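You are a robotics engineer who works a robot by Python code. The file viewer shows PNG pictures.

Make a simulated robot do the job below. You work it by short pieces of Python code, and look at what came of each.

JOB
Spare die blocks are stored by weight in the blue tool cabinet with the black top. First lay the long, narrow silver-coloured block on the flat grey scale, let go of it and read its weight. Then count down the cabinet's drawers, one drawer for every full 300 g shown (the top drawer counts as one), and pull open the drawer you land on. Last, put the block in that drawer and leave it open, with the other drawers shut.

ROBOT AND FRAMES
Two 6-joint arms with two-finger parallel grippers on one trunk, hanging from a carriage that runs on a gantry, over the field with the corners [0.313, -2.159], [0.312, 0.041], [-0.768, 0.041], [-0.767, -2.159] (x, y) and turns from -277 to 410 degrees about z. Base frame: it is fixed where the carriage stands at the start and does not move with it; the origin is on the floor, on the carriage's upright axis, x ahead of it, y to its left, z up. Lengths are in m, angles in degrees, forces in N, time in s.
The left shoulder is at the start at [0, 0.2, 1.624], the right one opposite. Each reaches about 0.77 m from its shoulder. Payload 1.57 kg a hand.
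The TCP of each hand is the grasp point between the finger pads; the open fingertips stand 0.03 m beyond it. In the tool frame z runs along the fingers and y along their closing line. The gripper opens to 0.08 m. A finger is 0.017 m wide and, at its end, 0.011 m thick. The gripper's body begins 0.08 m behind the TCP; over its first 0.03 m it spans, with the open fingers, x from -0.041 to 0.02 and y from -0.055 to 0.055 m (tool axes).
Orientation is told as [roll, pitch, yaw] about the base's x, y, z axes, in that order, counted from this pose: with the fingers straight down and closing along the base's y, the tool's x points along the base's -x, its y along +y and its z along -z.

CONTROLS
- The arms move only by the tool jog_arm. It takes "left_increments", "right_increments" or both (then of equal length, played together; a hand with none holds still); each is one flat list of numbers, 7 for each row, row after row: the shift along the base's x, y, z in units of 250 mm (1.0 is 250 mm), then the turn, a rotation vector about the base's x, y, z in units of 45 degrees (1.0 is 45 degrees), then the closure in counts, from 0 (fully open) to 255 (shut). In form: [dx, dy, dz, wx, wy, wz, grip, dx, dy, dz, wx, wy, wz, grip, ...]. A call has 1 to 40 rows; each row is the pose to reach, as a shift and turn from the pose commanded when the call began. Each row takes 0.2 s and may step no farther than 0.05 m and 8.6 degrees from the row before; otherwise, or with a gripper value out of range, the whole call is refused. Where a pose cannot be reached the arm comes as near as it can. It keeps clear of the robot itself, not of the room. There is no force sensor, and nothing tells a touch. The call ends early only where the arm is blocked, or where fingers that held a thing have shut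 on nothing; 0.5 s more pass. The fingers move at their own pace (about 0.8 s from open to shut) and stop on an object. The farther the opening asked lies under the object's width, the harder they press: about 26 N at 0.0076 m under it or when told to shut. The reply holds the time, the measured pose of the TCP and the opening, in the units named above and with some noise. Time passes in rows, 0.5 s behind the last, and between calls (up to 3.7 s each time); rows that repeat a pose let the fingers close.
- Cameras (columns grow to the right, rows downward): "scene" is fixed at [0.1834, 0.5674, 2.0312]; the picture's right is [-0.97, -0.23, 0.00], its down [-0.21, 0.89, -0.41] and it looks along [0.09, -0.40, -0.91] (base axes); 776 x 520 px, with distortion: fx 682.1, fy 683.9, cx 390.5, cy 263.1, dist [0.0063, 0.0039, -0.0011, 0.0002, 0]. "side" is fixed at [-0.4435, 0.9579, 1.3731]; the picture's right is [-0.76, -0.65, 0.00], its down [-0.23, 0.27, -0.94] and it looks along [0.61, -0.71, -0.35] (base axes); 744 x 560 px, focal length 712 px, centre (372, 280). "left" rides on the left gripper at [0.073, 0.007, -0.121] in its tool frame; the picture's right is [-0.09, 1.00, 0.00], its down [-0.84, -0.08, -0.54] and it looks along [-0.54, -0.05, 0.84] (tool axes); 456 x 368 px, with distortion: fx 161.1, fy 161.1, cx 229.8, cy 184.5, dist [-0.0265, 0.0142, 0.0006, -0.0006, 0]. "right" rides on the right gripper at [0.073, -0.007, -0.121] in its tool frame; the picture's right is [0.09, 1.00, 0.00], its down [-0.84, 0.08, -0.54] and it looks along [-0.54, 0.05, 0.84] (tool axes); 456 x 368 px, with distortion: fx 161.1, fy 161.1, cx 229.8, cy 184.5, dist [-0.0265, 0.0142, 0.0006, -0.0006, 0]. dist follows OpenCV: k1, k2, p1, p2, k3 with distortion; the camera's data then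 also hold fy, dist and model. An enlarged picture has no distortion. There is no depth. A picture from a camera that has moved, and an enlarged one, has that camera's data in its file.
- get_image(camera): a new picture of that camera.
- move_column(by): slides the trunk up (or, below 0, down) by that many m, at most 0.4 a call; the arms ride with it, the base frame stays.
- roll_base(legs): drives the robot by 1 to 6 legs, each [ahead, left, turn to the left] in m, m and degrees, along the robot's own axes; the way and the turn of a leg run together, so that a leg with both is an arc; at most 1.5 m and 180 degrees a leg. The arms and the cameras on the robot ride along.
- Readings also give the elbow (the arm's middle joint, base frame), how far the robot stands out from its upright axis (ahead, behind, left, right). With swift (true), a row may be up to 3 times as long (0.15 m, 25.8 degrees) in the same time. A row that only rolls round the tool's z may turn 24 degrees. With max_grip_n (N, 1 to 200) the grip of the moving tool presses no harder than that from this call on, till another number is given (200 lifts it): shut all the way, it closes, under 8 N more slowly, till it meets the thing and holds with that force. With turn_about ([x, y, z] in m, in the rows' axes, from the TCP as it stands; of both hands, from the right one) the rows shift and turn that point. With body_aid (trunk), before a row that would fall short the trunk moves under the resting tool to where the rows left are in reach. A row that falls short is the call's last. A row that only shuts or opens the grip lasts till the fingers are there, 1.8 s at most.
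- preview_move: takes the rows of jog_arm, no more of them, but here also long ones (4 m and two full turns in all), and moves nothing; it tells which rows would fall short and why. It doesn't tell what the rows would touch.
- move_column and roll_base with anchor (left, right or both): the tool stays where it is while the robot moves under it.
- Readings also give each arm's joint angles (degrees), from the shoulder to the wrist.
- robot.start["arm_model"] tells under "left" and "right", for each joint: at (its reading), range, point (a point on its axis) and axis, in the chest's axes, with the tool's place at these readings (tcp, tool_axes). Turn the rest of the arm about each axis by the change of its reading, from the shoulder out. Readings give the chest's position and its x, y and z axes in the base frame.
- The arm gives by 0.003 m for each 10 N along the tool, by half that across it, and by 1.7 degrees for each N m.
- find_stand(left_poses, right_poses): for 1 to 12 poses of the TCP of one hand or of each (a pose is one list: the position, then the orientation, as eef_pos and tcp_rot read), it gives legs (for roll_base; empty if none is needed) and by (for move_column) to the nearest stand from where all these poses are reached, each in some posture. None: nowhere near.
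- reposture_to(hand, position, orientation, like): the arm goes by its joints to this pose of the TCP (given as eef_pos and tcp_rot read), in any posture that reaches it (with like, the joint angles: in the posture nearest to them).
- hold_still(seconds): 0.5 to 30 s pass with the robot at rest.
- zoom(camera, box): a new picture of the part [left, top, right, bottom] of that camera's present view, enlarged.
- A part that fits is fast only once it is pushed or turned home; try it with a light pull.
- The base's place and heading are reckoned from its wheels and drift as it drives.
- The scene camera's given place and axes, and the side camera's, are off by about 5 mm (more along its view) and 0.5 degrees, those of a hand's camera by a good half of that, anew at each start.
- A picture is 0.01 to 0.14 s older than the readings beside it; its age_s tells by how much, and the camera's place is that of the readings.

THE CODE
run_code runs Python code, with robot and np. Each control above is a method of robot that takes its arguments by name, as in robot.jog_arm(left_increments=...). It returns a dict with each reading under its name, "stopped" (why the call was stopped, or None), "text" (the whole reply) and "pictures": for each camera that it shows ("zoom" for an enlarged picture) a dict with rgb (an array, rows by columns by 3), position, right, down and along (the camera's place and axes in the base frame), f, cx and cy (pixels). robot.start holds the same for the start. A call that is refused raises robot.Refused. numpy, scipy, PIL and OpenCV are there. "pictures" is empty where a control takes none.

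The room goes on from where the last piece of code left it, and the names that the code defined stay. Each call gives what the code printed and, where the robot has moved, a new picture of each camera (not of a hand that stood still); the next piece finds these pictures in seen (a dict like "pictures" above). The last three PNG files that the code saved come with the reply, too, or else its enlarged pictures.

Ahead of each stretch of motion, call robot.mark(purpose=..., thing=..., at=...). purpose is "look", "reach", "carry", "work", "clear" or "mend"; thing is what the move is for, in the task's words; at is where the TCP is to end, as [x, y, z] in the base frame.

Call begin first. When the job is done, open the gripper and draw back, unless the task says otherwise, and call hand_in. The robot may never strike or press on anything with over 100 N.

Request:
begin()

```text
The code runs in /workdir/runs/start0.
time: 0.0
left_eef_pos: [0.2288, 0.1989, 0.9994]
left_tcp_rot: [0.1, -28.6, 0.0]
left_finger_gap: 0.0801
left_joint angles: [0.0, -20.8, 0.0, 85.3, 0.0, -35.8, 0.0]
left_elbow: [-0.0786, 0.2004, 1.329]
right_eef_pos: [0.2717, 0.0463, 1.0002]
right_tcp_rot: [0.0, -0.1, 0.0]
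right_finger_gap: 0.08
right_joint angles: [-42.1, 32.8, 0.0, 22.3, 0.0, -55.0, 42.1]
right_elbow: [0.1404, -0.0686, 1.388]
trunk travel left (down, up): [-0.623, 0.013]
robot x, y, heading: [0.0021, 0.0016, 0.1]
stands out: [0.322, 0.136, 0.263, 0.289]
chest position: [0.0008, 0.001, 1.6227]
chest axes: [[1.0, 0.0, 0.0], [0.0, 1.0, 0.0], [0.0, 0.0, 1.0]]
at 0 s; pictures: scene, right, left, side
```

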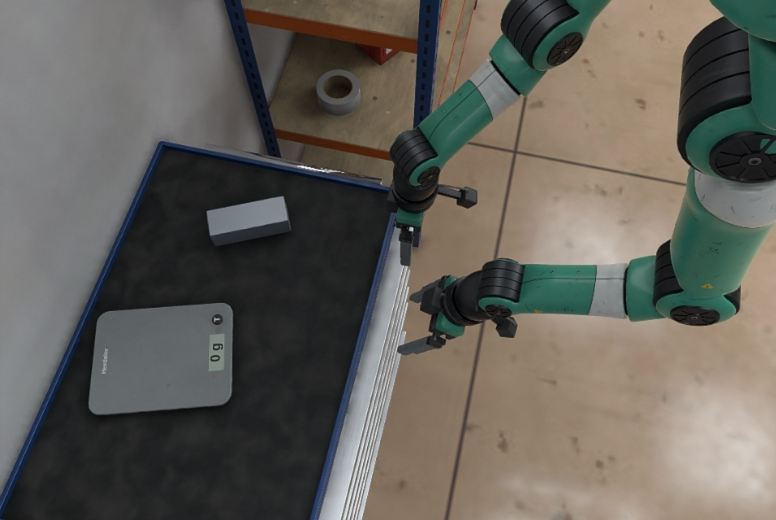

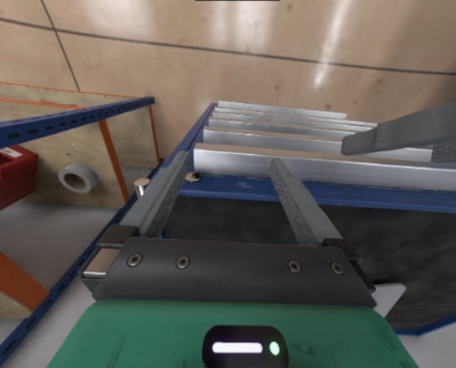

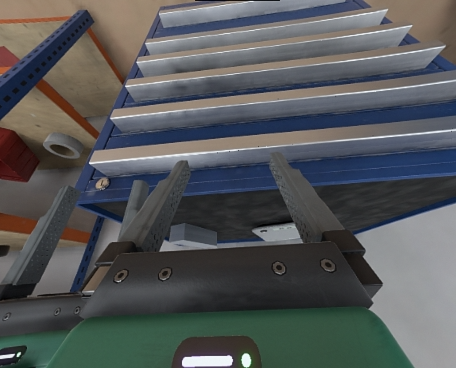

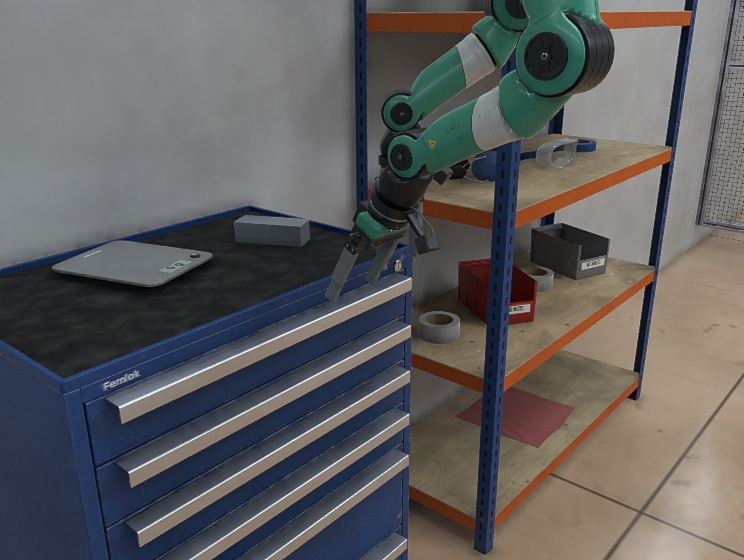

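```python
import json
s=robot.start
for k,v in s.items():
    if k not in('pictures',): print(k, v)
for c,p in s['pictures'].items():
    print(c,{k:v for k,v in p.items() if k!='rgb'})
z1=robot.zoom(camera='scene',box=[180,170,320,270])
z2=robot.zoom(camera='side',box=[210,185,340,275])
z3=robot.zoom(camera='scene',box=[60,280,260,430])
for z in(z1,z2,z3):
    print({k:(v if k!='rgb' else v.shape) for k,v in z['pictures']['zoom'].items()})
print(z1['text'])
```

```text
stopped None
text time: 0.0
left_eef_pos: [0.2288, 0.1989, 0.9994]
left_tcp_rot: [0.1, -28.6, 0.0]
left_finger_gap: 0.0801
left_joint angles: [0.0, -20.8, 0.0, 85.3, 0.0, -35.8, 0.0]
left_elbow: [-0.0786, 0.2004, 1.329]
right_eef_pos: [0.2717, 0.0463, 1.0002]
right_tcp_rot: [0.0, -0.1, 0.0]
right_finger_gap: 0.08
right_joint angles: [-42.1, 32.8, 0.0, 22.3, 0.0, -55.0, 42.1]
right_elbow: [0.1404, -0.0686, 1.388]
trunk travel left (down, up): [-0.623, 0.013]
robot x, y, heading: [0.0021, 0.0016, 0.1]
stands out: [0.322, 0.136, 0.263, 0.289]
chest position: [0.0008, 0.001, 1.6227]
chest axes: [[1.0, 0.0, 0.0], [0.0, 1.0, 0.0], [0.0, 0.0, 1.0]]
time 0.0
left_eef_pos [0.2288, 0.1989, 0.9994]
left_tcp_rot [0.1, -28.6, 0.0]
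left_finger_gap 0.0801
left_joint angles [0.0, -20.8, 0.0, 85.3, 0.0, -35.8, 0.0]
left_elbow [-0.0786, 0.2004, 1.329]
right_eef_pos [0.2717, 0.0463, 1.0002]
right_tcp_rot [0.0, -0.1, 0.0]
right_finger_gap 0.08
right_joint angles [-42.1, 32.8, 0.0, 22.3, 0.0, -55.0, 42.1]
right_elbow [0.1404, -0.0686, 1.388]
trunk travel left (down, up) [-0.623, 0.013]
robot x, y, heading [0.0021, 0.0016, 0.1]
stands out [0.322, 0.136, 0.263, 0.289]
chest position [0.0008, 0.001, 1.6227]
chest axes [[1.0, 0.0, 0.0], [0.0, 1.0, 0.0], [0.0, 0.0, 1.0]]
arm_model {'left': {'at': [0.0, -20.81, 0.0, 85.25, 0.01, -35.8, -0.01], 'range': [[-107.0, 107.0], [-66.0, 124.0], [0.0, 0.0], [2.0, 147.0], [-164.0, 164.0], [-55.0, 115.0], [-172.0, 172.0]], 'point': [[0.0, 0.1996, 0.0952], [0.0, 0.1996, 0.0], [-0.0323, 0.1996, -0.0849], [-0.0764, 0.1996, -0.295], [-0.0229, 0.1996, -0.3576], [0.1213, 0.1996, -0.4266], [0.1549, 0.1996, -0.488]], 'axis': [[0.0, 0.0, 1.0], [0.0, -1.0, 0.0], [0.0, 0.0, 0.0], [0.0, -1.0, 0.0], [-0.9022, 0.0, 0.4314], [0.0, -1.0, 0.0001], [-0.4794, 0.0001, 0.8776]], 'slides': [False, False, False, False, False, False, False], 'tcp': [0.2292, 0.1995, -0.624], 'tool_axes': [[-0.8776, 0.0001, -0.4794], [0.0001, 1.0, 0.0], [0.4794, -0.0001, -0.8776]]}, 'right': {'at': [-42.13, 32.78, 0.0, 22.27, 0.0, -55.0, 42.12], 'range': [[-107.0, 107.0], [-66.0, 124.0], [0.0, 0.0], [2.0, 147.0], [-164.0, 164.0], [-55.0, 115.0], [-172.0, 172.0]], 'point': [[0.0, -0.1996, 0.0952], [0.0, -0.1996, 0.0], [0.0365, -0.1666, -0.0764], [0.1424, -0.0707, -0.2366], [0.174, -0.0422, -0.3071], [0.2711, 0.0457, -0.3987], [0.2712, 0.0457, -0.4687]], 'axis': [[0.0, 0.0, -1.0], [0.6708, -0.7416, 0.0], [0.0, 0.0, 0.0], [0.6708, -0.7416, 0.0], [0.6078, 0.5498, -0.573], [0.6708, -0.7416, 0.0], [0.0005, 0.0005, -1.0]],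 'slides': [False, False, False, False, False, False, False], 'tcp': [0.2713, 0.0458, -0.6237], 'tool_axes': [[-1.0, -0.0001, -0.0005], [-0.0001, 1.0, 0.0005], [0.0005, 0.0005, -1.0]]}}
scene {'position': array([0.1834, 0.5674, 2.0312]), 'right': array([-0.9729, -0.2311,  0.    ]), 'down': array([-0.2107,  0.8873, -0.4103]), 'along': array([ 0.0948, -0.3992, -0.9119]), 'f': 682.1, 'cx': 390.5, 'cy': 263.1, 'fy': 683.9, 'dist': array([ 0.0063,  0.0039, -0.0011,  0.0002,  0.    ]), 'model': 'radial', 'age_s': 0.104}
right {'position': array([0.1977, 0.0389, 1.122 ]), 'right': array([-9.300e-02,  9.956e-01,  1.000e-04]), 'down': array([0.8363, 0.078 , 0.5427]), 'along': array([ 0.5403,  0.0506, -0.84  ]), 'f': 161.1, 'cx': 229.8, 'cy': 184.5, 'fy': 161.1, 'dist': array([-0.0265,  0.0142,  0.0006, -0.0006,  0.    ]), 'model': 'radial', 'age_s': 0.118}
left {'position': array([0.1065, 0.2062, 1.0706]), 'right': array([0.08  , 0.9958, 0.0437]), 'down': array([ 0.4748, -0.0766,  0.8767]), 'along': array([ 0.8764, -0.0494, -0.479 ]), 'f': 161.1, 'cx': 229.8, 'cy': 184.5, 'fy': 161.1, 'dist': array([-0.0265,  0.0142,  0.0006, -0.0006,  0.    ]), 'model': 'radial', 'age_s': 0.106}
side {'position': array([-0.4435,  0.9579,  1.3731]), 'right': array([-0.7619, -0.6477,  0.    ]), 'down': array([-0.2291,  0.2695, -0.9354]), 'along': array([ 0.6059, -0.7126, -0.3537]), 'f': 712.3, 'cx': 372.0, 'cy': 280.0, 'age_s': 0.1}
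{'position': array([0.1834, 0.5674, 2.0312]), 'right': array([-0.9729, -0.2311,  0.    ]), 'down': array([-0.2107,  0.8873, -0.4103]), 'along': array([ 0.0948, -0.3992, -0.9119]), 'f': 3552.0, 'cx': 1119.4, 'cy': 483.1, 'age_s': 0.104, 'rgb': (519, 776, 3)}
{'position': array([-0.4435,  0.9579,  1.3731]), 'right': array([-0.7619, -0.6477,  0.    ]), 'down': array([-0.2291,  0.2695, -0.9354]), 'along': array([ 0.6059, -0.7126, -0.3537]), 'f': 4076.3, 'cx': 927.1, 'cy': 566.2, 'age_s': 0.1, 'rgb': (560, 744, 3)}
{'position': array([0.1834, 0.5674, 2.0312]), 'right': array([-0.9729, -0.2311,  0.    ]), 'down': array([-0.2107,  0.8873, -0.4103]), 'along': array([ 0.0948, -0.3992, -0.9119]), 'f': 2368.0, 'cx': 1187.4, 'cy': -58.7, 'age_s': 0.104, 'rgb': (519, 776, 3)}
5.21 times; it has an f, cx and cy of its own
at 0 s; pictures: 002_zoom.png, 003_zoom.png, 004_zoom.png
```

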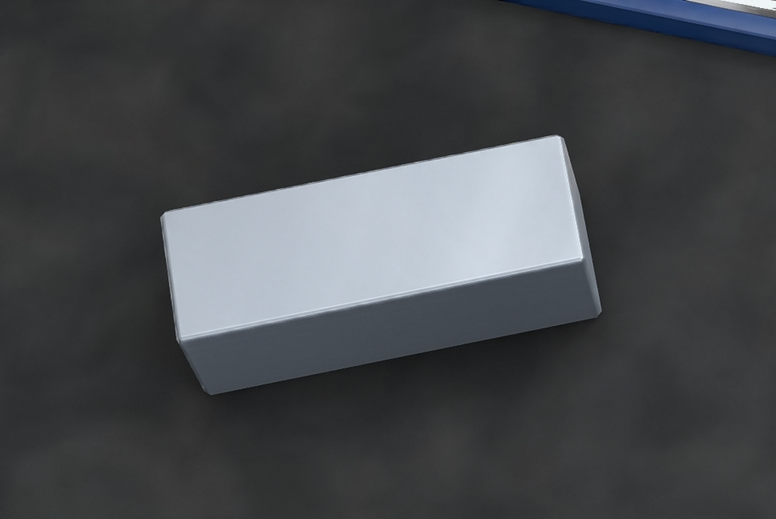

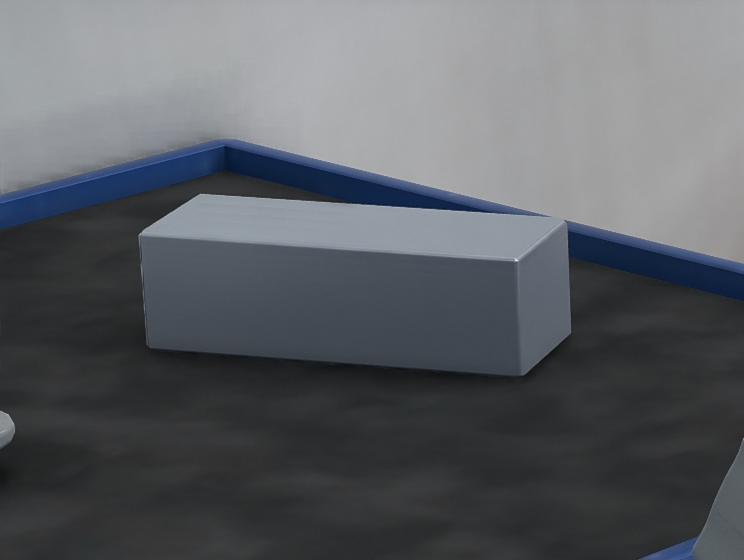

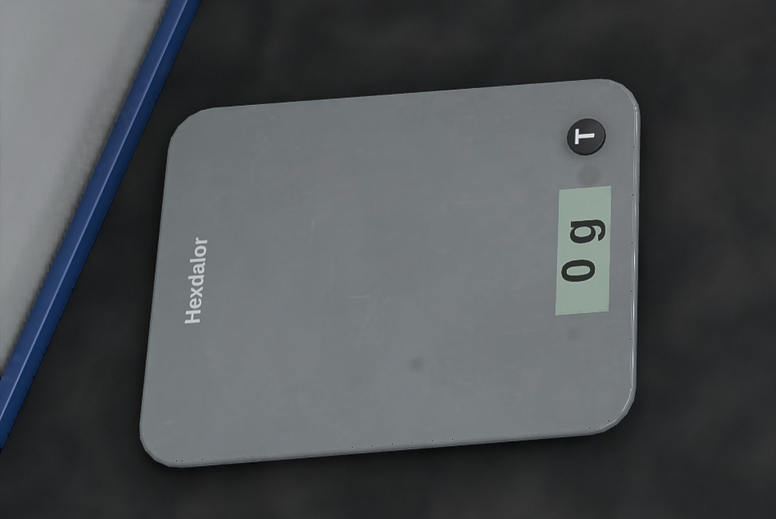

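```python
import cv2
from PIL import Image
from scipy.spatial.transform import Rotation as Rot
np.set_printoptions(precision=4,suppress=True)
def ray(p,u,v):
    f=p['f'];fy=p.get('fy',f)
    if 'dist' in p:
        K=np.array([[f,0,p['cx']],[0,fy,p['cy']],[0,0,1.]])
        x,y=cv2.undistortPoints(np.array([[[u,v]]],float),K,np.array(p['dist'],float))[0,0]
    else: x,y=(u-p['cx'])/f,(v-p['cy'])/fy
    d=np.array(p['right'])*x+np.array(p['down'])*y+np.array(p['along'])
    return np.array(p['position'],float),d/np.linalg.norm(d)
def proj(p,X):
    X=np.atleast_2d(np.array(X,float))-p['position']
    c=np.stack([X@p['right'],X@p['down'],X@p['along']],1)
    f=p['f'];fy=p.get('fy',f)
    K=np.array([[f,0,p['cx']],[0,fy,p['cy']],[0,0,1.]])
    return cv2.projectPoints(c,np.zeros(3),np.zeros(3),K,np.array(p.get('dist',np.zeros(5)),float))[0][:,0]
def tri(*obs):
    A=np.zeros((3,3));b=np.zeros(3);rs=[]
    for p,u,v in obs:
        o,d=ray(p,u,v);M=np.eye(3)-np.outer(d,d);A+=M;b+=M@o;rs.append((o,M))
    X=np.linalg.solve(A,b)
    return X,[round(float(np.linalg.norm(M@(X-o))),4) for o,M in rs]
def onz(p,u,v,z):
    o,d=ray(p,u,v);return o+d*(z-o[2])/d[2]
def Z(cam,box): return robot.zoom(camera=cam,box=box)['pictures']['zoom']
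a=z1['pictures']['zoom'];b=z2['pictures']['zoom'];sc=z3['pictures']['zoom']
pairs={'t far -y':((161,212),(200,193)),'t near -y':((562,134),(567,219)),'t near +y':((584,260),(517,261)),'t far +y':((179,341),(139,235)),'b far +y':((209,396),(147,349)),'b near +y':((602,317),(523,377))}
B={}
for k,(p,q) in pairs.items():
    B[k],e=tri((a,*p),(b,*q));print(k,B[k],e)
s1=Z('side',[40,200,230,320]);s2=Z('side',[40,330,240,560]);s3=Z('side',[300,230,450,400])
```

```text
t far -y [0.6202 0.0924 0.9994] [0.0012, 0.0012]
t near -y [0.5005 0.0342 0.9997] [0.0005, 0.0005]
t near +y [0.4798 0.0776 0.9988] [0.0005, 0.0005]
t far +y [0.5992 0.1358 0.998 ] [0.0008, 0.0008]
b far +y [0.5983 0.1366 0.9588] [0.0008, 0.0008]
b near +y [0.4787 0.0783 0.9597] [0.0007, 0.0007]
at 0 s; pictures: 005_zoom.png, 006_zoom.png, 007_zoom.png
```

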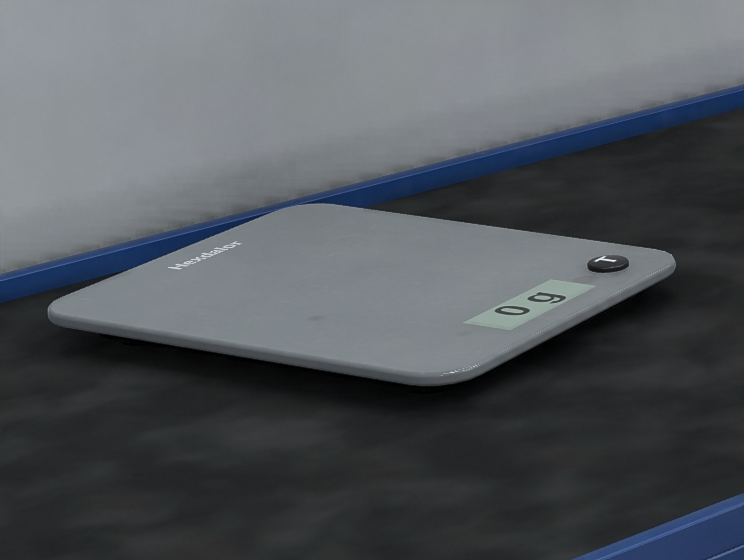

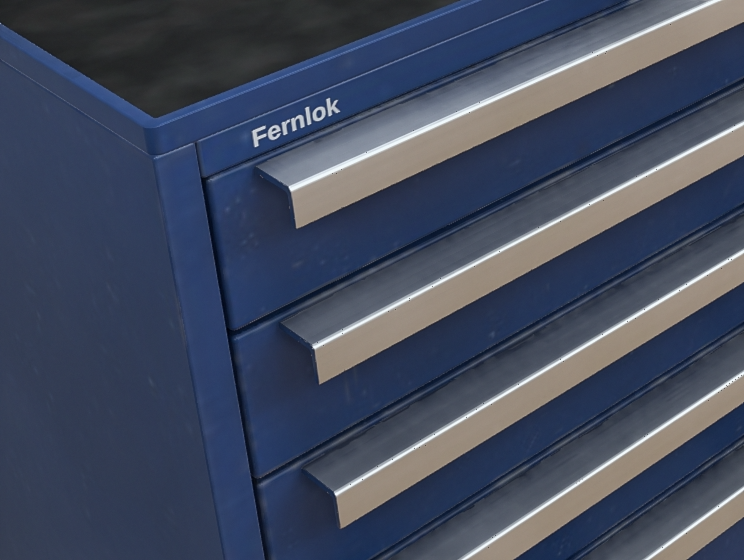

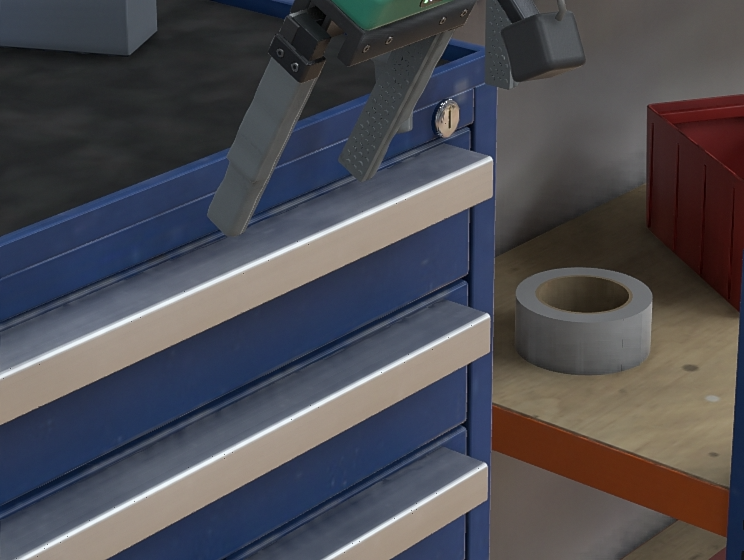

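```python
for k,(p,q) in {'T':((586,136),(607,260)),'disp1':((559,189),(553,280)),'disp2':((611,186),(596,286)),'disp3':((608,311),(510,330)),'disp4':((555,315),(464,322)),'spot':((417,364),(317,318)),'H':((192,321),(174,268))}.items():
    print(k,*tri((sc,*p),(s1,*q)))
h1=Z('scene',[290,400,410,520]);h2=Z('scene',[340,170,460,290]);h3=Z('side',[60,360,185,480])
```

```text
T [0.5441 0.269  0.9789] [0.0008, 0.0008]
disp1 [0.5486 0.2953 0.9755] [0.0014, 0.0014]
disp2 [0.5254 0.2889 0.9763] [0.0009, 0.0009]
disp3 [0.507  0.3458 0.9763] [0.0012, 0.0012]
disp4 [0.5297 0.3529 0.9764] [0.0015, 0.0015]
spot [0.5831 0.3886 0.9756] [0.0015, 0.0015]
H [0.6902 0.3935 0.9753] [0.0015, 0.0015]
at 0 s; pictures: 008_zoom.png, 009_zoom.png, 010_zoom.png
```

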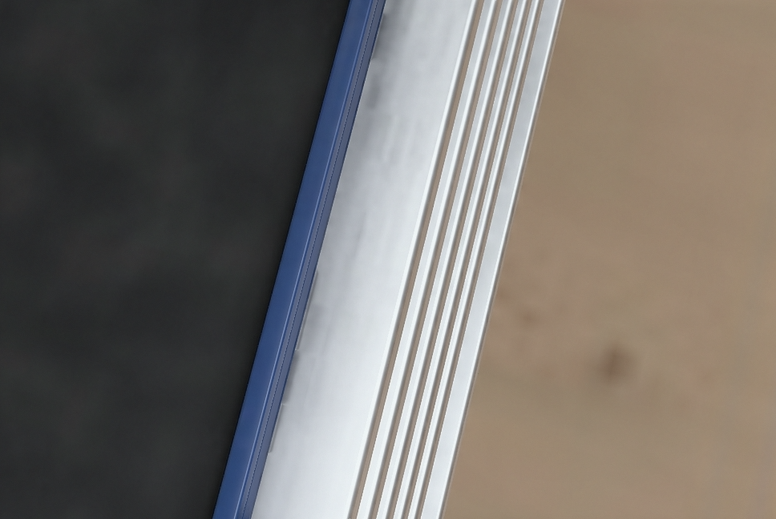

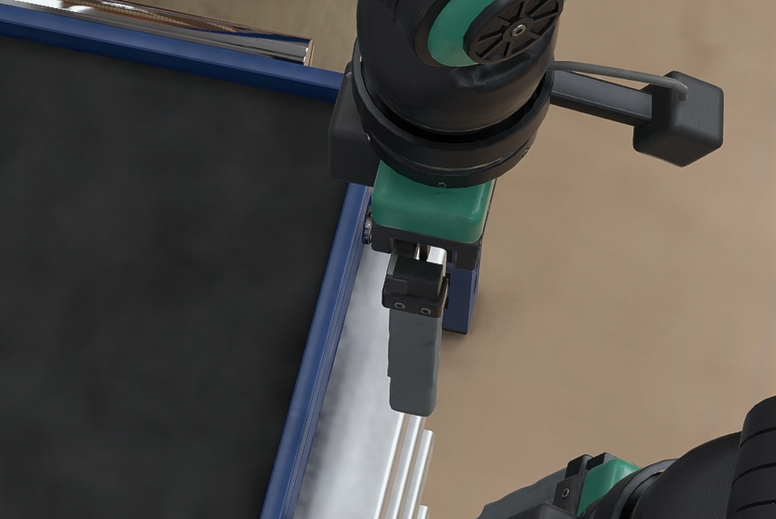

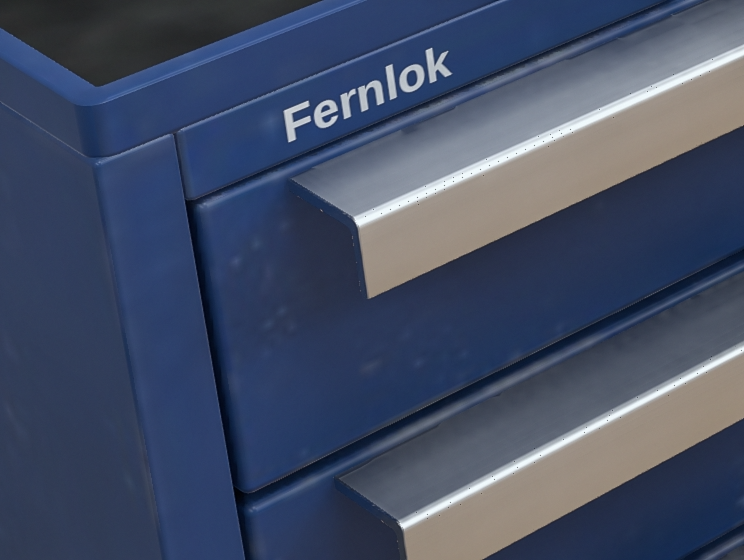

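```python
P=robot.start['pictures']
# rim far corner
print('rim far corner',tri((P['scene'],162,143),(b,228,141)))
for uv in [(350,0),(213,518)]: print('rim inner',onz(h1,*uv,0.972))
for uv in [(375,0),(238,518)]: print('rim outer',onz(h1,*uv,0.972))
for uv in [(349,187),(262,518)]: print('rim inner',onz(h2,*uv,0.972))
def plane(p,uv1,uv2):
    o,d1=ray(p,*uv1);_,d2=ray(p,*uv2);n=np.cross(d1,d2);return o,n/np.linalg.norm(n)
def onpl(p,u,v,pl):
    o,d=ray(p,u,v);return o+d*((pl[0]-o)@pl[1])/(d@pl[1])
pl=plane(h1,(476,0),(355,518))
for uv in [(357,220),(743,50)]: print('rail1 edge',onpl(h3,*uv,pl))
for uv in [(0,378),(491,158)]: print('rail1 edge',onpl(s3,*uv,pl))
for uv in [(175,110),(640,76),(634,432),(135,470)]: print('scale',onz(sc,*uv,0.976))
l1=Z('left',[70,0,270,200]);l2=Z('left',[280,0,456,150]);r1=Z('right',[170,85,300,195])
```

```text
rim far corner (array([ 0.7618, -0.0383,  0.9673]), [0.0013, 0.0013])
rim inner [0.3143 0.3492 0.972 ]
rim inner [0.3136 0.5288 0.972 ]
rim outer [0.3055 0.3471 0.972 ]
rim outer [0.3054 0.5269 0.972 ]
rim inner [0.3148 0.0102 0.972 ]
rim inner [0.314  0.1586 0.972 ]
rail1 edge [0.2694 0.5869 0.9287]
rail1 edge [0.2716 0.4642 0.9274]
rail1 edge [0.2735 0.3578 0.9254]
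rail1 edge [ 0.2796 -0.0011  0.9236]
scale [0.7392 0.3015 0.976 ]
scale [0.5306 0.2342 0.976 ]
scale [0.4782 0.3966 0.976 ]
scale [0.6883 0.4639 0.976 ]
at 0 s; pictures: 011_zoom.png, 012_zoom.png, 013_zoom.png
```

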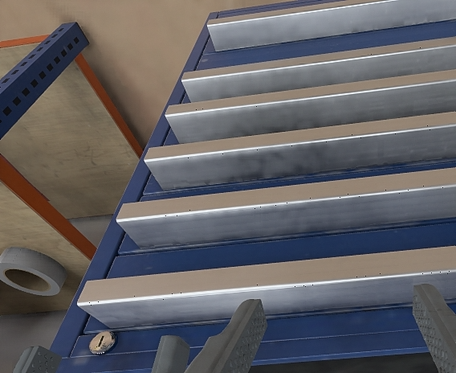

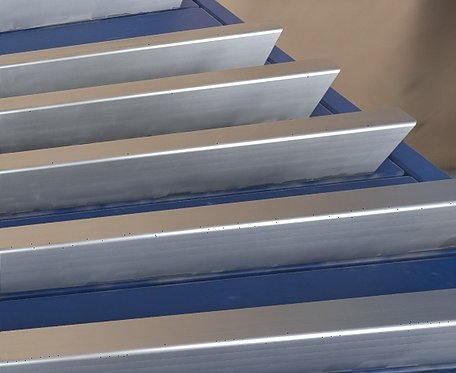

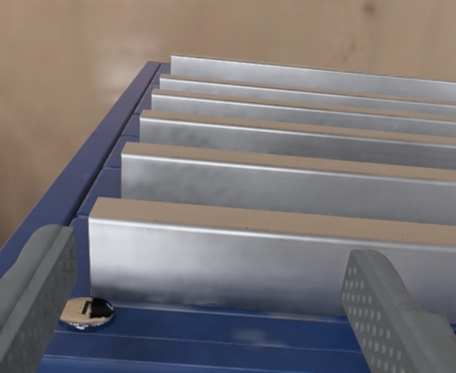

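```python
ends=[((491,158),(78,304),(90,217)),((489,316),(117,221),(122,154)),((486,465),(145,159),(141,117))]
for e in ends: print('rail -y end',tri((s3,*e[0]),(l1,*e[1]),(r1,*e[2])))
for e in [((166,114),(152,94)),((183,81),(160,78)),((208,25),(171,56))]: print(tri((l1,*e[0]),(r1,*e[1])))
print('lock',tri((s3,448,119),(l1,102,342),(r1,86,312)))
print('rail3 +y end',tri((s2,336,494),(l2,415,121)))
print('post foot',onz(P['side'],483,552,0),onz(h2,467,333,0),onz(P['right'],153,100,0))
print('post2 foot',onz(P['side'],637,399,0))
for uv in [(478,525),(485,388),(495,215),(500,15)]: print('shelf',onpl(P['side'],*uv,(np.array([0,-0.27,0]),np.array([0,1.,0]))))
AM=robot.start['arm_model']
def fk(side,q,chest=np.zeros(3),CR=np.eye(3),full=False):
    m=AM[side];R=np.eye(3);t=np.zeros(3);pts=[]
    for i in range(7):
        p=np.array(m['point'][i]);ax=np.array(m['axis'][i])
        pts.append(R@p+t)
        if np.linalg.norm(ax)<0.5: continue
        Ri=Rot.from_rotvec(ax/np.linalg.norm(ax)*np.radians(q[i]-m['at'][i])).as_matrix()
        t=R@(p-Ri@p)+t;R=R@Ri
    pos=R@np.array(m['tcp'])+t;Rt=R@np.array(m['tool_axes']).T
    if full: return np.array([CR@p+chest for p in pts+[pos]])
    return CR@pos+chest,CR@Rt
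R0=np.diag([-1.,1,-1])
def rpy2R(r): return Rot.from_euler('xyz',r,degrees=True).as_matrix()@R0
def R2rpy(R): return Rot.from_matrix(R@R0).as_euler('xyz',degrees=True)
from scipy.optimize import least_squares
def ik(side,pos,R,chest,q0,CR=np.eye(3)):
    idx=[0,1,3,4,5,6];rg=np.array(AM[side]['range'])[idx]
    def f(x):
        q=np.zeros(7);q[idx]=x;p,Rr=fk(side,q,chest,CR)
        return np.r_[p-pos,0.2*Rot.from_matrix(Rr@R.T).as_rotvec()]
    x0=np.clip(np.array(q0,float)[idx],rg[:,0]+.01,rg[:,1]-.01)
    r=least_squares(f,x0,bounds=(rg[:,0],rg[:,1]),x_scale=30)
    q=np.zeros(7);q[idx]=r.x
    return q,float(np.linalg.norm(r.fun))
p,R=fk('left',s['left_joint angles'],np.array(s['chest position']));print(p,R2rpy(R))
qL=s['left_joint angles'];qR=s['right_joint angles']
for xb in(0.05,0.1,0.15,0.2):
  for zc in(1.62,1.55,1.5,1.45):
    for tilt in(15,25):
        ch=np.array([xb,0,zc])
        q1,e1=ik('left',np.array([.55,.085,.994]),rpy2R([0,-tilt,26]),ch,qL)
        q2,e2=ik('left',np.array([.615,.351,1.01]),rpy2R([0,-tilt,18]),ch,qL)
        if e1+e2<0.01: print(xb,zc,tilt,q1.round(),round(e1,3),q2.round(),round(e2,3))
```

```text
rail -y end (array([0.2751, 0.0007, 0.926 ]), [0.0026, 0.002, 0.001])
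rail -y end (array([ 0.2758, -0.0004,  0.8313]), [0.0021, 0.0017, 0.0011])
rail -y end (array([0.2749, 0.0001, 0.7372]), [0.0023, 0.0012, 0.001])
(array([ 0.2747, -0.0018,  0.6397]), [0.0001, 0.0001])
(array([ 0.2756, -0.002 ,  0.5454]), [0.0011, 0.0011])
(array([ 0.2769, -0.0047,  0.3261]), [0.0009, 0.0009])
lock (array([0.3065, 0.0005, 0.9418]), [0.0021, 0.0025, 0.0005])
rail3 +y end (array([0.2718, 0.584 , 0.7384]), [0.0012, 0.0012])
post foot [ 0.3285 -0.4147  0.    ] [ 0.319  -0.3995  0.    ] [ 0.3387 -0.4285  0.    ]
post2 foot [ 0.3216 -1.4884  0.    ]
shelf [ 0.2657 -0.27    0.2152]
shelf [ 0.2704 -0.27    0.5875]
shelf [ 0.2727 -0.27    0.985 ]
shelf [ 0.2888 -0.27    1.3656]
[0.2304 0.2005 0.999 ] [  0.0035 -28.7061  -0.004 ]
0.2 1.62 15 [-25.  20.   0.  44. -14. -55.  59.] 0.0 [ 20.  38.   0.  14.   1. -36.  -3.] 0.006
0.2 1.62 25 [-31.  16.   0.  46. -27. -51.  72.] 0.0 [ 21.  25.   0.  35.   2. -35.  -4.] 0.0
at 0 s; pictures: none, as the robot has not moved
```

```python
def margin(side,q):
    rg=np.array(AM[side]['range']);i=[0,1,3,4,5,6]
    return float(np.min(np.minimum(q[i]-rg[i,0],rg[i,1]-q[i])))
res=[]
for xb in(0.0,0.05,0.1,0.15,0.2,0.23,0.26,0.3):
  for zc in(1.623,1.58,1.53,1.48):
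    for tilt in(0,10,20,30):
        ch=np.array([xb,0,zc])
        q1,e1=ik('left',np.array([.55,.085,.994]),rpy2R([0,-tilt,26]),ch,qL)
        q2,e2=ik('left',np.array([.615,.351,1.01]),rpy2R([0,-tilt,18]),ch,qL)
        if e1+e2>0.002: continue
        q3,e3=ik('left',np.array([.53,.2,1.06]),rpy2R([0,-tilt,22]),ch,qL)
        q4,e4=ik('left',np.array([.53,.08,1.06]),rpy2R([0,-tilt,26]),ch,qL)
        print(xb,zc,tilt,q1.round(),q2.round(),q3.round(),round(e3,3),round(e4,3))
print(robot.find_stand(left_poses=[[.55,.085,.994,0,-20,26],[.55,.085,1.06,0,-20,26],[.615,.351,1.01,0,-20,18],[.615,.351,1.06,0,-20,18]])['text'])
```

```text
0.15 1.58 30 [-29.  20.   0.  48. -30. -54.  70.] [ 18.  29.   0.  37.   0. -36.  -0.] [ -7.  -2.   0.  89. -16. -55.  34.] 0.026 0.046
0.2 1.623 20 [-28.  18.   0.  44. -21. -52.  65.] [ 20.  36.   0.  14.   2. -30.  -4.] [ -5.  -5.   0.  85. -10. -55.  30.] 0.031 0.046
0.2 1.623 30 [-33.  16.   0.  42. -36. -48.  81.] [ 21.  22.   0.  37.   3. -29.  -5.] [-10.  -7.   0.  88. -18. -55.  39.] 0.006 0.033
0.23 1.623 30 [-37.   9.   0.  52. -34. -52.  82.] [ 23.  14.   0.  51.   4. -35.  -8.] [-11. -12.   0.  93. -19. -55.  40.] 0.006 0.038
legs: None
by: None
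at 0 s; pictures: scene, side
```

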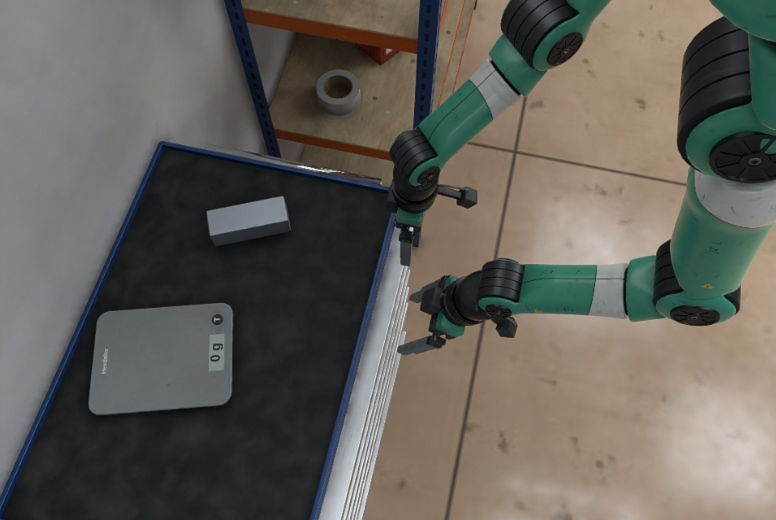

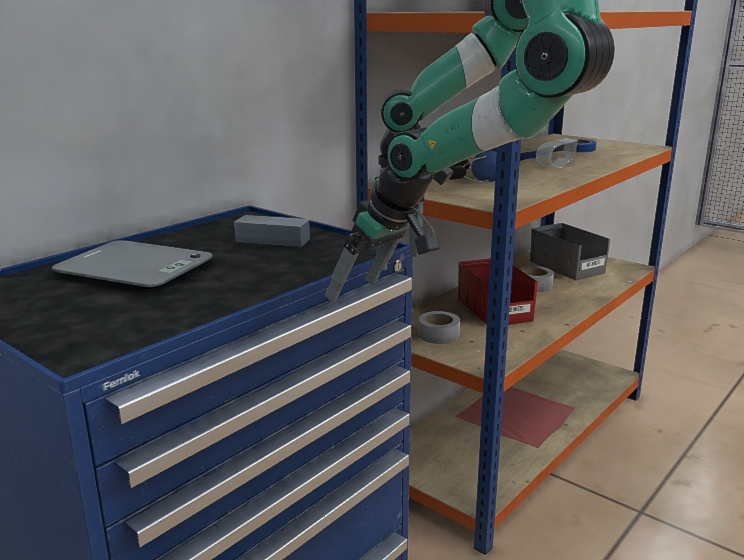

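```python
def aik(side,pos,R,chest,head=0):
    m=AM['left'];pt=np.array(m['point'])
    CR=Rot.from_euler('z',head,degrees=True).as_matrix()
    pos=CR.T@(np.array(pos)-chest);R=CR.T@R
    sh=np.array([0,0.1996 if side=='left' else -0.1996,0])
    u=pt[3]-pt[1];f=pt[5]-pt[3];L1=np.linalg.norm(u);L2=np.linalg.norm(f);L3=np.linalg.norm(np.array(m['tcp'])-pt[5])
    au0=np.degrees(np.arctan2(u[0],-u[2]))-m['at'][1]; af0=np.degrees(np.arctan2(f[0],-f[2]))-m['at'][1]-m['at'][3]
    w=pos-L3*R[:,2]-sh
    q1=np.degrees(np.arctan2(w[1],w[0]));r=np.hypot(w[0],w[1])
    if abs(q1)>100: q1-=180*np.sign(q1);r=-r
    D=np.hypot(r,w[2])
    if D>L1+L2: return None
    th=np.degrees(np.arctan2(r,-w[2]))
    a1=np.degrees(np.arccos((L1**2+D**2-L2**2)/(2*L1*D)));a2=np.degrees(np.arccos((L2**2+D**2-L1**2)/(2*L2*D)))
    q2=th-a1-au0;q4=th+a2-af0-q2
    Rf=(Rot.from_euler('z',q1,degrees=True)*Rot.from_euler('y',-(q2+q4),degrees=True)).as_matrix()
    e=Rot.from_matrix(Rf.T@R@R0).as_euler('ZYZ',degrees=True)
    q5,q6,q7=e[0],-e[1],e[2]
    if abs(q5)>90: q5-=180*np.sign(q5);q6=-q6;q7-=180*np.sign(q7)
    sg=1 if side=='left' else -1
    return np.array([sg*q1,q2,0,q4,sg*q5,q6,sg*q7])
import warnings;warnings.filterwarnings('ignore')
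ch0=np.array(s['chest position'])
print(aik('left',s['left_eef_pos'],rpy2R(s['left_tcp_rot']),ch0),aik('right',s['right_eef_pos'],rpy2R(s['right_tcp_rot']),ch0))
def mg(side,poses,ch,head=0):
    m=1e9
    for p,r in poses:
        q=aik(side,p,rpy2R(r) if np.ndim(r)==1 else r,ch,head)
        if q is None: return -99
        m=min(m,margin(side,q),(q[3]-8)/2)
    return m
for tilt in(25,30,35,40,45):
  for xb in(0,0.05,0.1,0.15,0.2):
    best=[]
    for yb in(-0.1,-0.05,0,0.035):
      for zc in np.arange(1.623,1.38,-0.02):
        ps=[([.55,.085,.994],[0,-tilt,26]),([.55,.085,1.04],[0,-tilt,26]),([.59,.2,1.05],[0,-tilt,22]),([.61,.349,1.01],[0,-tilt,18]),([.61,.349,1.05],[0,-tilt,18])]
        best.append((round(mg('left',ps,np.array([xb,yb,zc])),1),yb,round(zc,3)))
    best.sort(reverse=True)
    print(tilt,xb,best[:2],[x for x in best if x[1]==0][:1],[x for x in best if x[2]==1.623][:1])
```

```text
[ -0.9965 -21.0603   0.      85.6389  -0.9819 -35.9877   1.6695] [-42.1557  31.2936   0.      25.7208  -0.0801 -56.9402  42.1993]
25 0 [(-99, 0.035, np.float64(1.623)), (-99, 0.035, np.float64(1.603))] [(-99, 0, np.float64(1.623))] [(-99, 0.035, np.float64(1.623))]
25 0.05 [(-25.4, 0.035, np.float64(1.463)), (-29.9, 0.035, np.float64(1.443))] [(-31.5, 0, np.float64(1.443))] [(-99, 0.035, np.float64(1.623))]
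25 0.1 [(-15.9, 0.035, np.float64(1.543)), (-21.2, 0.035, np.float64(1.523))] [(-22.1, 0, np.float64(1.523))] [(-99, 0.035, np.float64(1.623))]
25 0.15 [(-13.7, 0.035, np.float64(1.583)), (-14.0, 0, np.float64(1.583))] [(-14.0, 0, np.float64(1.583))] [(-99, 0.035, np.float64(1.623))]
25 0.2 [(-9.2, 0, np.float64(1.623)), (-9.4, 0.035, np.float64(1.623))] [(-9.2, 0, np.float64(1.623))] [(-9.2, 0, np.float64(1.623))]
30 0 [(-28.0, 0.035, np.float64(1.383)), (-99, 0.035, np.float64(1.623))] [(-99, 0, np.float64(1.623))] [(-99, 0.035, np.float64(1.623))]
30 0.05 [(-18.7, 0.035, np.float64(1.483)), (-23.4, 0.035, np.float64(1.463))] [(-24.6, 0, np.float64(1.463))] [(-99, 0.035, np.float64(1.623))]
30 0.1 [(-13.7, 0.035, np.float64(1.543)), (-14.3, 0, np.float64(1.543))] [(-14.3, 0, np.float64(1.543))] [(-99, 0.035, np.float64(1.623))]
30 0.15 [(-11.2, 0, np.float64(1.583)), (-11.4, 0.035, np.float64(1.583))] [(-11.2, 0, np.float64(1.583))] [(-99, 0.035, np.float64(1.623))]
30 0.2 [(-4.1, -0.05, np.float64(1.623)), (-6.7, 0, np.float64(1.623))] [(-6.7, 0, np.float64(1.623))] [(-4.1, -0.05, np.float64(1.623))]
35 0 [(-22.3, 0.035, np.float64(1.403)), (-24.0, 0, np.float64(1.403))] [(-24.0, 0, np.float64(1.403))] [(-99, 0.035, np.float64(1.623))]
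35 0.05 [(-16.4, 0.035, np.float64(1.483)), (-17.2, 0, np.float64(1.483))] [(-17.2, 0, np.float64(1.483))] [(-99, 0.035, np.float64(1.623))]
35 0.1 [(-11.3, 0.035, np.float64(1.543)), (-11.4, 0, np.float64(1.543))] [(-11.4, 0, np.float64(1.543))] [(-99, 0.035, np.float64(1.623))]
35 0.15 [(-3.4, 0, np.float64(1.603)), (-6.2, -0.05, np.float64(1.583))] [(-3.4, 0, np.float64(1.603))] [(-99, 0.035, np.float64(1.623))]
35 0.2 [(-1.0, -0.1, np.float64(1.603)), (-1.2, -0.05, np.float64(1.623))] [(-4.7, 0, np.float64(1.623))] [(-1.2, -0.05, np.float64(1.623))]
40 0 [(-15.8, 0.035, np.float64(1.423)), (-17.3, 0, np.float64(1.423))] [(-17.3, 0, np.float64(1.423))] [(-99, 0.035, np.float64(1.623))]
40 0.05 [(-9.7, 0, np.float64(1.503)), (-13.4, -0.05, np.float64(1.483))] [(-9.7, 0, np.float64(1.503))] [(-99, 0.035, np.float64(1.623))]
40 0.1 [(-6.6, -0.05, np.float64(1.543)), (-8.5, 0, np.float64(1.543))] [(-8.5, 0, np.float64(1.543))] [(-99, 0.035, np.float64(1.623))]
40 0.15 [(-2.9, -0.05, np.float64(1.583)), (-3.0, -0.1, np.float64(1.563))] [(-6.0, 0, np.float64(1.583))] [(-99, 0.035, np.float64(1.623))]
40 0.2 [(2.8, -0.1, np.float64(1.603)), (1.2, -0.05, np.float64(1.623))] [(-3.1, 0, np.float64(1.623))] [(1.2, -0.05, np.float64(1.623))]
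45 0 [(-13.4, 0.035, np.float64(1.423)), (-14.2, 0, np.float64(1.423))] [(-14.2, 0, np.float64(1.423))] [(-99, 0.035, np.float64(1.623))]
45 0.05 [(-6.7, 0, np.float64(1.503)), (-9.5, -0.05, np.float64(1.483))] [(-6.7, 0, np.float64(1.503))] [(-99, 0.035, np.float64(1.623))]
45 0.1 [(-3.0, -0.05, np.float64(1.543)), (-5.8, 0, np.float64(1.543))] [(-5.8, 0, np.float64(1.543))] [(-99, 0.035, np.float64(1.623))]
45 0.15 [(1.2, -0.1, np.float64(1.563)), (-0.1, -0.05, np.float64(1.583))] [(-4.0, 0, np.float64(1.583))] [(-99, 0.035, np.float64(1.623))]
45 0.2 [(2.0, -0.1, np.float64(1.583)), (-1.2, -0.05, np.float64(1.603))] [(-6.4, 0, np.float64(1.603))] [(-99, 0.035, np.float64(1.623))]
at 0 s; pictures: none, as the robot has not moved
```

```python
def tips(r,side):
    p=np.array(r[side+'_eef_pos']);R=rpy2R(r[side+'_tcp_rot']);g=r[side+'_finger_gap']/2
    return np.array([p+R@np.array([x,sg*(g+t),0.03]) for sg in(1,-1) for x,t in((-.0085,0),(.0085,0),(.0085,.011),(-.0085,.011))])
def draw(p,pts,name,col=(255,0,0),k=1):
    im=np.ascontiguousarray(p['rgb']).copy()
    if k!=1: im=cv2.resize(im,None,fx=k,fy=k,interpolation=cv2.INTER_CUBIC)
    for u,v in proj(p,pts): cv2.circle(im,(int(round((u+.5)*k-.5)),int(round((v+.5)*k-.5))),2,col,-1)
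    Image.fromarray(im).save(name)
T=np.r_[tips(s,'left'),tips(s,'right')]
c1=Z('scene',[345,245,475,365]);c2=Z('side',[310,220,434,313])
draw(c1,T,'c1.png');draw(c2,T,'c2.png')
c3=Z('left',[160,190,310,280]);draw(c3,np.array(list(B.values())+[[0.5441,0.269,0.9789]]),'c3.png',k=2)
```

```text
at 0 s; pictures: c1.png, c2.png, c3.png
```

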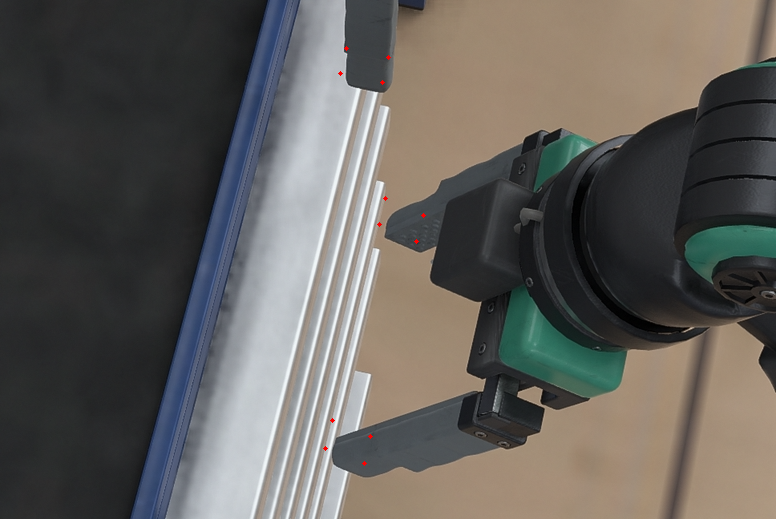

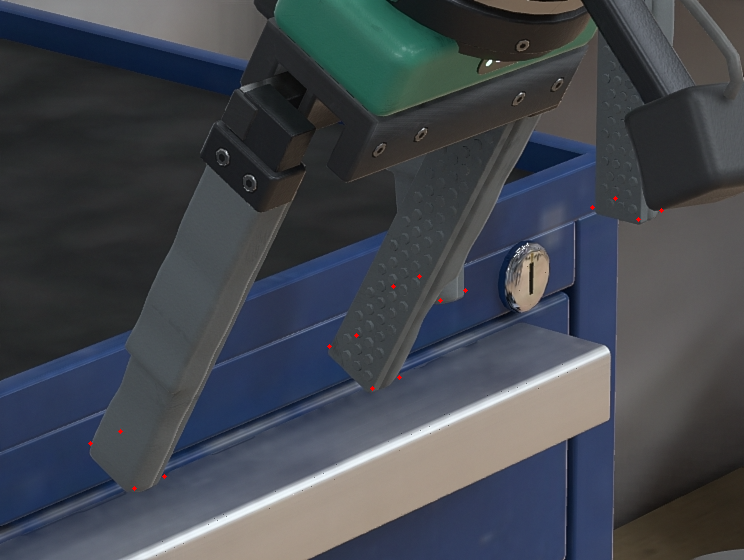

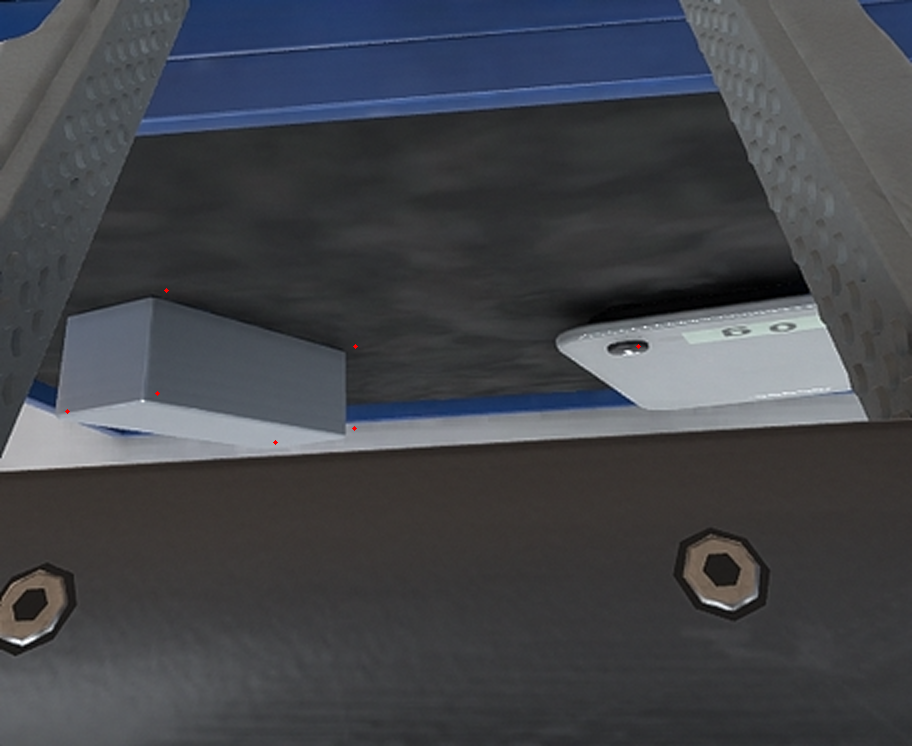

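```python
OFF={'scene':np.array([7,10])/c1['f'],'side':np.array([1,2])/c2['f']}
def cor(p,cam):
    q=dict(p);q['cx']=p['cx']+OFF[cam][0]*p['f'];q['cy']=p['cy']+OFF[cam][1]*p['f'];return q
for k,(p,q) in pairs.items():
    B[k],e=tri((cor(a,'scene'),*p),(cor(b,'side'),*q));print(k,B[k],e)
BC=np.mean([B[k] for k in B if k[0]=='t'],0);print('block',BC)
print(tri((cor(sc,'scene'),417,364),(cor(s1,'side'),317,318)))
SC=np.mean([onz(cor(sc,'scene'),*uv,0.976) for uv in [(175,110),(640,76),(634,432),(135,470)]],0);print('scale',SC)
out=[]
for tilt in(28,32,36):
  for xb in(0.14,0.16,0.18,0.2,0.22):
    best=[]
    for yb in(-0.08,-0.06,-0.04,-0.02,0):
      for zc in (1.623,1.6,1.58):
        ps=[([.547,.079,.994],[0,-tilt,26]),([.547,.079,1.03],[0,-tilt-5,22]),([.60,.2,1.05],[0,-tilt-6,20]),([.615,.345,1.01],[0,-tilt,18]),([.615,.345,1.045],[0,-tilt,18])]
        best.append((round(mg('left',ps,np.array([xb,yb,zc])),1),yb,round(zc,3)))
    best.sort(reverse=True)
    print(tilt,xb,best[:3],[x for x in best if x[2]==1.623][:1])
```

```text
t far -y [0.625  0.0885 0.9984] [0.0009, 0.0009]
t near -y [0.505  0.0301 0.9987] [0.0004, 0.0004]
t near +y [0.4842 0.0736 0.9978] [0.0003, 0.0003]
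t far +y [0.6039 0.1321 0.997 ] [0.0005, 0.0005]
b far +y [0.6032 0.1327 0.9576] [0.0006, 0.0006]
b near +y [0.4832 0.0741 0.9584] [0.0006, 0.0006]
block [0.5545 0.0811 0.998 ]
(array([0.5875, 0.3859, 0.9744]), [0.0011, 0.0011])
scale [0.613  0.3461 0.976 ]
28 0.14 [(-5.3, 0, 1.58), (-99, 0, 1.623), (-99, 0, 1.6)] [(-99, 0, 1.623)]
28 0.16 [(-2.7, 0, 1.6), (-4.9, -0.06, 1.58), (-6.0, -0.04, 1.58)] [(-99, 0, 1.623)]
28 0.18 [(-2.9, -0.04, 1.6), (-4.1, -0.02, 1.6), (-4.9, -0.08, 1.58)] [(-99, 0, 1.623)]
28 0.2 [(1.0, -0.04, 1.623), (-0.4, -0.02, 1.623), (-1.3, -0.08, 1.6)] [(1.0, -0.04, 1.623)]
28 0.22 [(1.1, -0.06, 1.623), (-0.7, -0.04, 1.623), (-2.3, -0.02, 1.623)] [(1.1, -0.06, 1.623)]
32 0.14 [(-2.2, -0.02, 1.58), (-3.0, 0, 1.58), (-99, 0, 1.623)] [(-99, 0, 1.623)]
32 0.16 [(0.4, -0.02, 1.6), (-0.6, 0, 1.6), (-1.7, -0.06, 1.58)] [(-99, 0, 1.623)]
32 0.18 [(2.8, 0, 1.623), (1.3, -0.06, 1.6), (-0.4, -0.04, 1.6)] [(2.8, 0, 1.623)]
32 0.2 [(3.2, -0.04, 1.623), (1.9, -0.08, 1.6), (1.5, -0.02, 1.623)] [(3.2, -0.04, 1.623)]
32 0.22 [(5.9, -0.08, 1.623), (3.5, -0.06, 1.623), (1.3, -0.04, 1.623)] [(5.9, -0.08, 1.623)]
36 0.14 [(1.5, -0.04, 1.58), (0.2, -0.02, 1.58), (-0.9, 0, 1.58)] [(-99, 0, 1.623)]
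36 0.16 [(3.2, -0.08, 1.58), (2.4, -0.02, 1.6), (1.2, 0, 1.6)] [(-99, 0, 1.623)]
36 0.18 [(4.1, 0, 1.623), (3.9, -0.06, 1.6), (1.9, -0.04, 1.6)] [(4.1, 0, 1.623)]
36 0.2 [(4.8, -0.04, 1.623), (4.7, -0.08, 1.6), (2.9, -0.02, 1.623)] [(4.8, -0.04, 1.623)]
36 0.22 [(np.float64(7.6), -0.08, 1.623), (5.2, -0.06, 1.623), (3.3, -0.08, 1.6)] [(np.float64(7.6), -0.08, 1.623)]
at 0 s; pictures: none, as the robot has not moved
```

```python
from scipy.interpolate import PchipInterpolator, CubicSpline
def pose(r,side): return np.array(r[side+'_eef_pos']),rpy2R(r[side+'_tcp_rot'])
def ease(n,a=0.3):
    t=(np.arange(n)+.5)/n
    v=np.minimum(1,np.minimum(t,1-t)/a);v=np.sin(v*np.pi/2)**1.3
    return np.cumsum(v)/v.sum()
def path(start,wps,n,w=None):
    p0,Rs=start
    V=[np.zeros(6)]+[np.r_[np.array(p)-p0,Rot.from_matrix((rpy2R(r) if np.ndim(r)==1 else r)@Rs.T).as_rotvec()] for p,r in wps]
    V=np.array(V);d=np.diff(V,axis=0);L=np.maximum(np.linalg.norm(d[:,:3],axis=1),0.33*np.linalg.norm(d[:,3:],axis=1))+1e-6
    if w is not None: L=L*np.array(w)
    u=np.r_[0,np.cumsum(L)]/L.sum()
    X=PchipInterpolator(u,V)(ease(n))
    return [(p0+x[:3],Rot.from_rotvec(x[3:]).as_matrix()@Rs) for x in X]
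def rows(start,ps,g):
    p0,Rs=start;g=np.broadcast_to(g,len(ps));out=[]
    for (p,R),gi in zip(ps,g):
        out+=list((p-p0)/.25)+list(np.degrees(Rot.from_matrix(R@Rs.T).as_rotvec())/45)+[float(gi)]
    return [float(x) for x in out]
def steps(start,ps):
    A=[start]+list(ps)
    return round(max(np.linalg.norm(b[0]-a[0]) for a,b in zip(A,A[1:])),4),round(max(np.degrees(Rot.from_matrix(b[1]@a[1].T).magnitude()) for a,b in zip(A,A[1:])),2)
def show(side,ps,ch,head=0):
    for p,R in ps:
        q=aik(side,p,R,ch,head);print(p.round(3),R2rpy(R).round(0),None if q is None else q.round(0))
ST=np.array([0.19,-0.02,0])
sl,sr=pose(s,'left'),pose(s,'right')
pr=path(sr,[([0.19,-0.06,0.985],[0,-8,0]),([0.08,-0.2,0.94],[0,-5,0])],12)
pl_=path(sl,[(np.array([0.525,0.067,1.05])-ST,[0,-46,22])],12)
show('right',pr,ch0);show('left',pl_,ch0);print(steps(sr,pr),steps(sl,pl_))
print(robot.preview_move(left_increments=rows(sl,pl_,0),right_increments=rows(sr,pr,0))['text'])
```

```text
[0.269 0.042 1.   ] [ 0. -1.  0.] [-42.  28.   0.  32.  -0. -60.  42.]
[0.258 0.028 0.999] [ 0. -2.  0.] [-42.  20.   0.  46.  -2. -64.  43.]
[0.239 0.004 0.996] [ 0. -5.  0.] [-43.  11.   0.  59.  -3. -67.  44.]
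[ 0.218 -0.024  0.992] [ 0. -7.  0.] [-43.   2.   0.  69.  -5. -66.  44.]
[ 0.197 -0.052  0.987] [ 0. -8.  0.] [-42.  -4.   0.  75.  -6. -65.  44.]
[ 0.175 -0.079  0.981] [ 0. -8.  0.] [-40. -10.   0.  79.  -6. -63.  42.]
[ 0.154 -0.106  0.974] [ 0. -8.  0.] [-37. -15.   0.  82.  -5. -60.  40.]
[ 0.133 -0.133  0.966] [ 0. -8.  0.] [-33. -20.   0.  82.  -5. -56.  35.]
[ 0.112 -0.16   0.956] [ 0. -7.  0.] [-25. -23.   0.  82.  -4. -52.  27.]
[ 0.094 -0.183  0.947] [ 0. -6.  0.] [-13. -26.   0.  80.  -2. -49.  14.]
[ 0.083 -0.196  0.942] [ 0. -5.  0.] [ -2. -26.   0.  78.  -0. -47.   2.]
[ 0.08 -0.2   0.94] [ 0. -5.  0.] [  1. -26.   0.  78.   0. -47.  -1.]
[0.23  0.197 1.   ] [  0. -29.   0.] [ -2. -21.   0.  86.  -2. -36.   4.]
[0.237 0.191 1.003] [  0. -30.   1.] [ -7. -20.   0.  86.  -7. -36.  13.]
[0.247 0.18  1.008] [  1. -32.   3.] [-13. -19.   0.  85. -15. -37.  27.]
[0.258 0.168 1.013] [  1. -33.   6.] [-20. -18.   0.  85. -24. -39.  41.]
[0.27  0.155 1.019] [  1. -35.   8.] [-26. -16.   0.  83. -30. -42.  52.]
[0.282 0.143 1.025] [  1. -37.  10.] [-30. -13.   0.  82. -35. -45.  61.]
[0.294 0.131 1.03 ] [  1. -39.  13.] [-34. -10.   0.  80. -39. -48.  69.]
[0.305 0.118 1.036] [  1. -41.  15.] [-38.  -7.   0.  77. -43. -52.  75.]
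[0.317 0.106 1.042] [  1. -43.  18.] [-40.  -4.   0.  73. -46. -54.  81.]
[0.327 0.095 1.046] [  0. -45.  20.] [-42.  -0.   0.  70. -49. -57.  86.]
[0.333 0.089 1.049] [  0. -46.  22.] [-43.   2.   0.  67. -50. -58.  88.]
[0.335 0.087 1.05 ] [  0. -46.  22.] [-43.   2.   0.  67. -50. -58.  89.]
(np.float64(0.0353), np.float64(2.43)) (np.float64(0.018), np.float64(3.09))
left hand would fall short: row 9, 10, 11, 12 (row 9: the arm would meet the other arm; short by 0.015 m and 3.0 degrees; the last pose is in reach with the trunk moved by -0.25 m; with body_aid the robot looks for a place from which the rows are in reach)
right hand would fall short: row 1, 2, 3, 4, 5, 6, 7, 8, 9, 10, 11, 12 (row 1: joint 5 at its end (1 is at the shoulder); short by 0.004 m and 0.0 degrees; another posture of the arm reaches the last pose; with body_aid the robot looks for a place from which the rows are in reach)
at 0 s; pictures: scene, side
```

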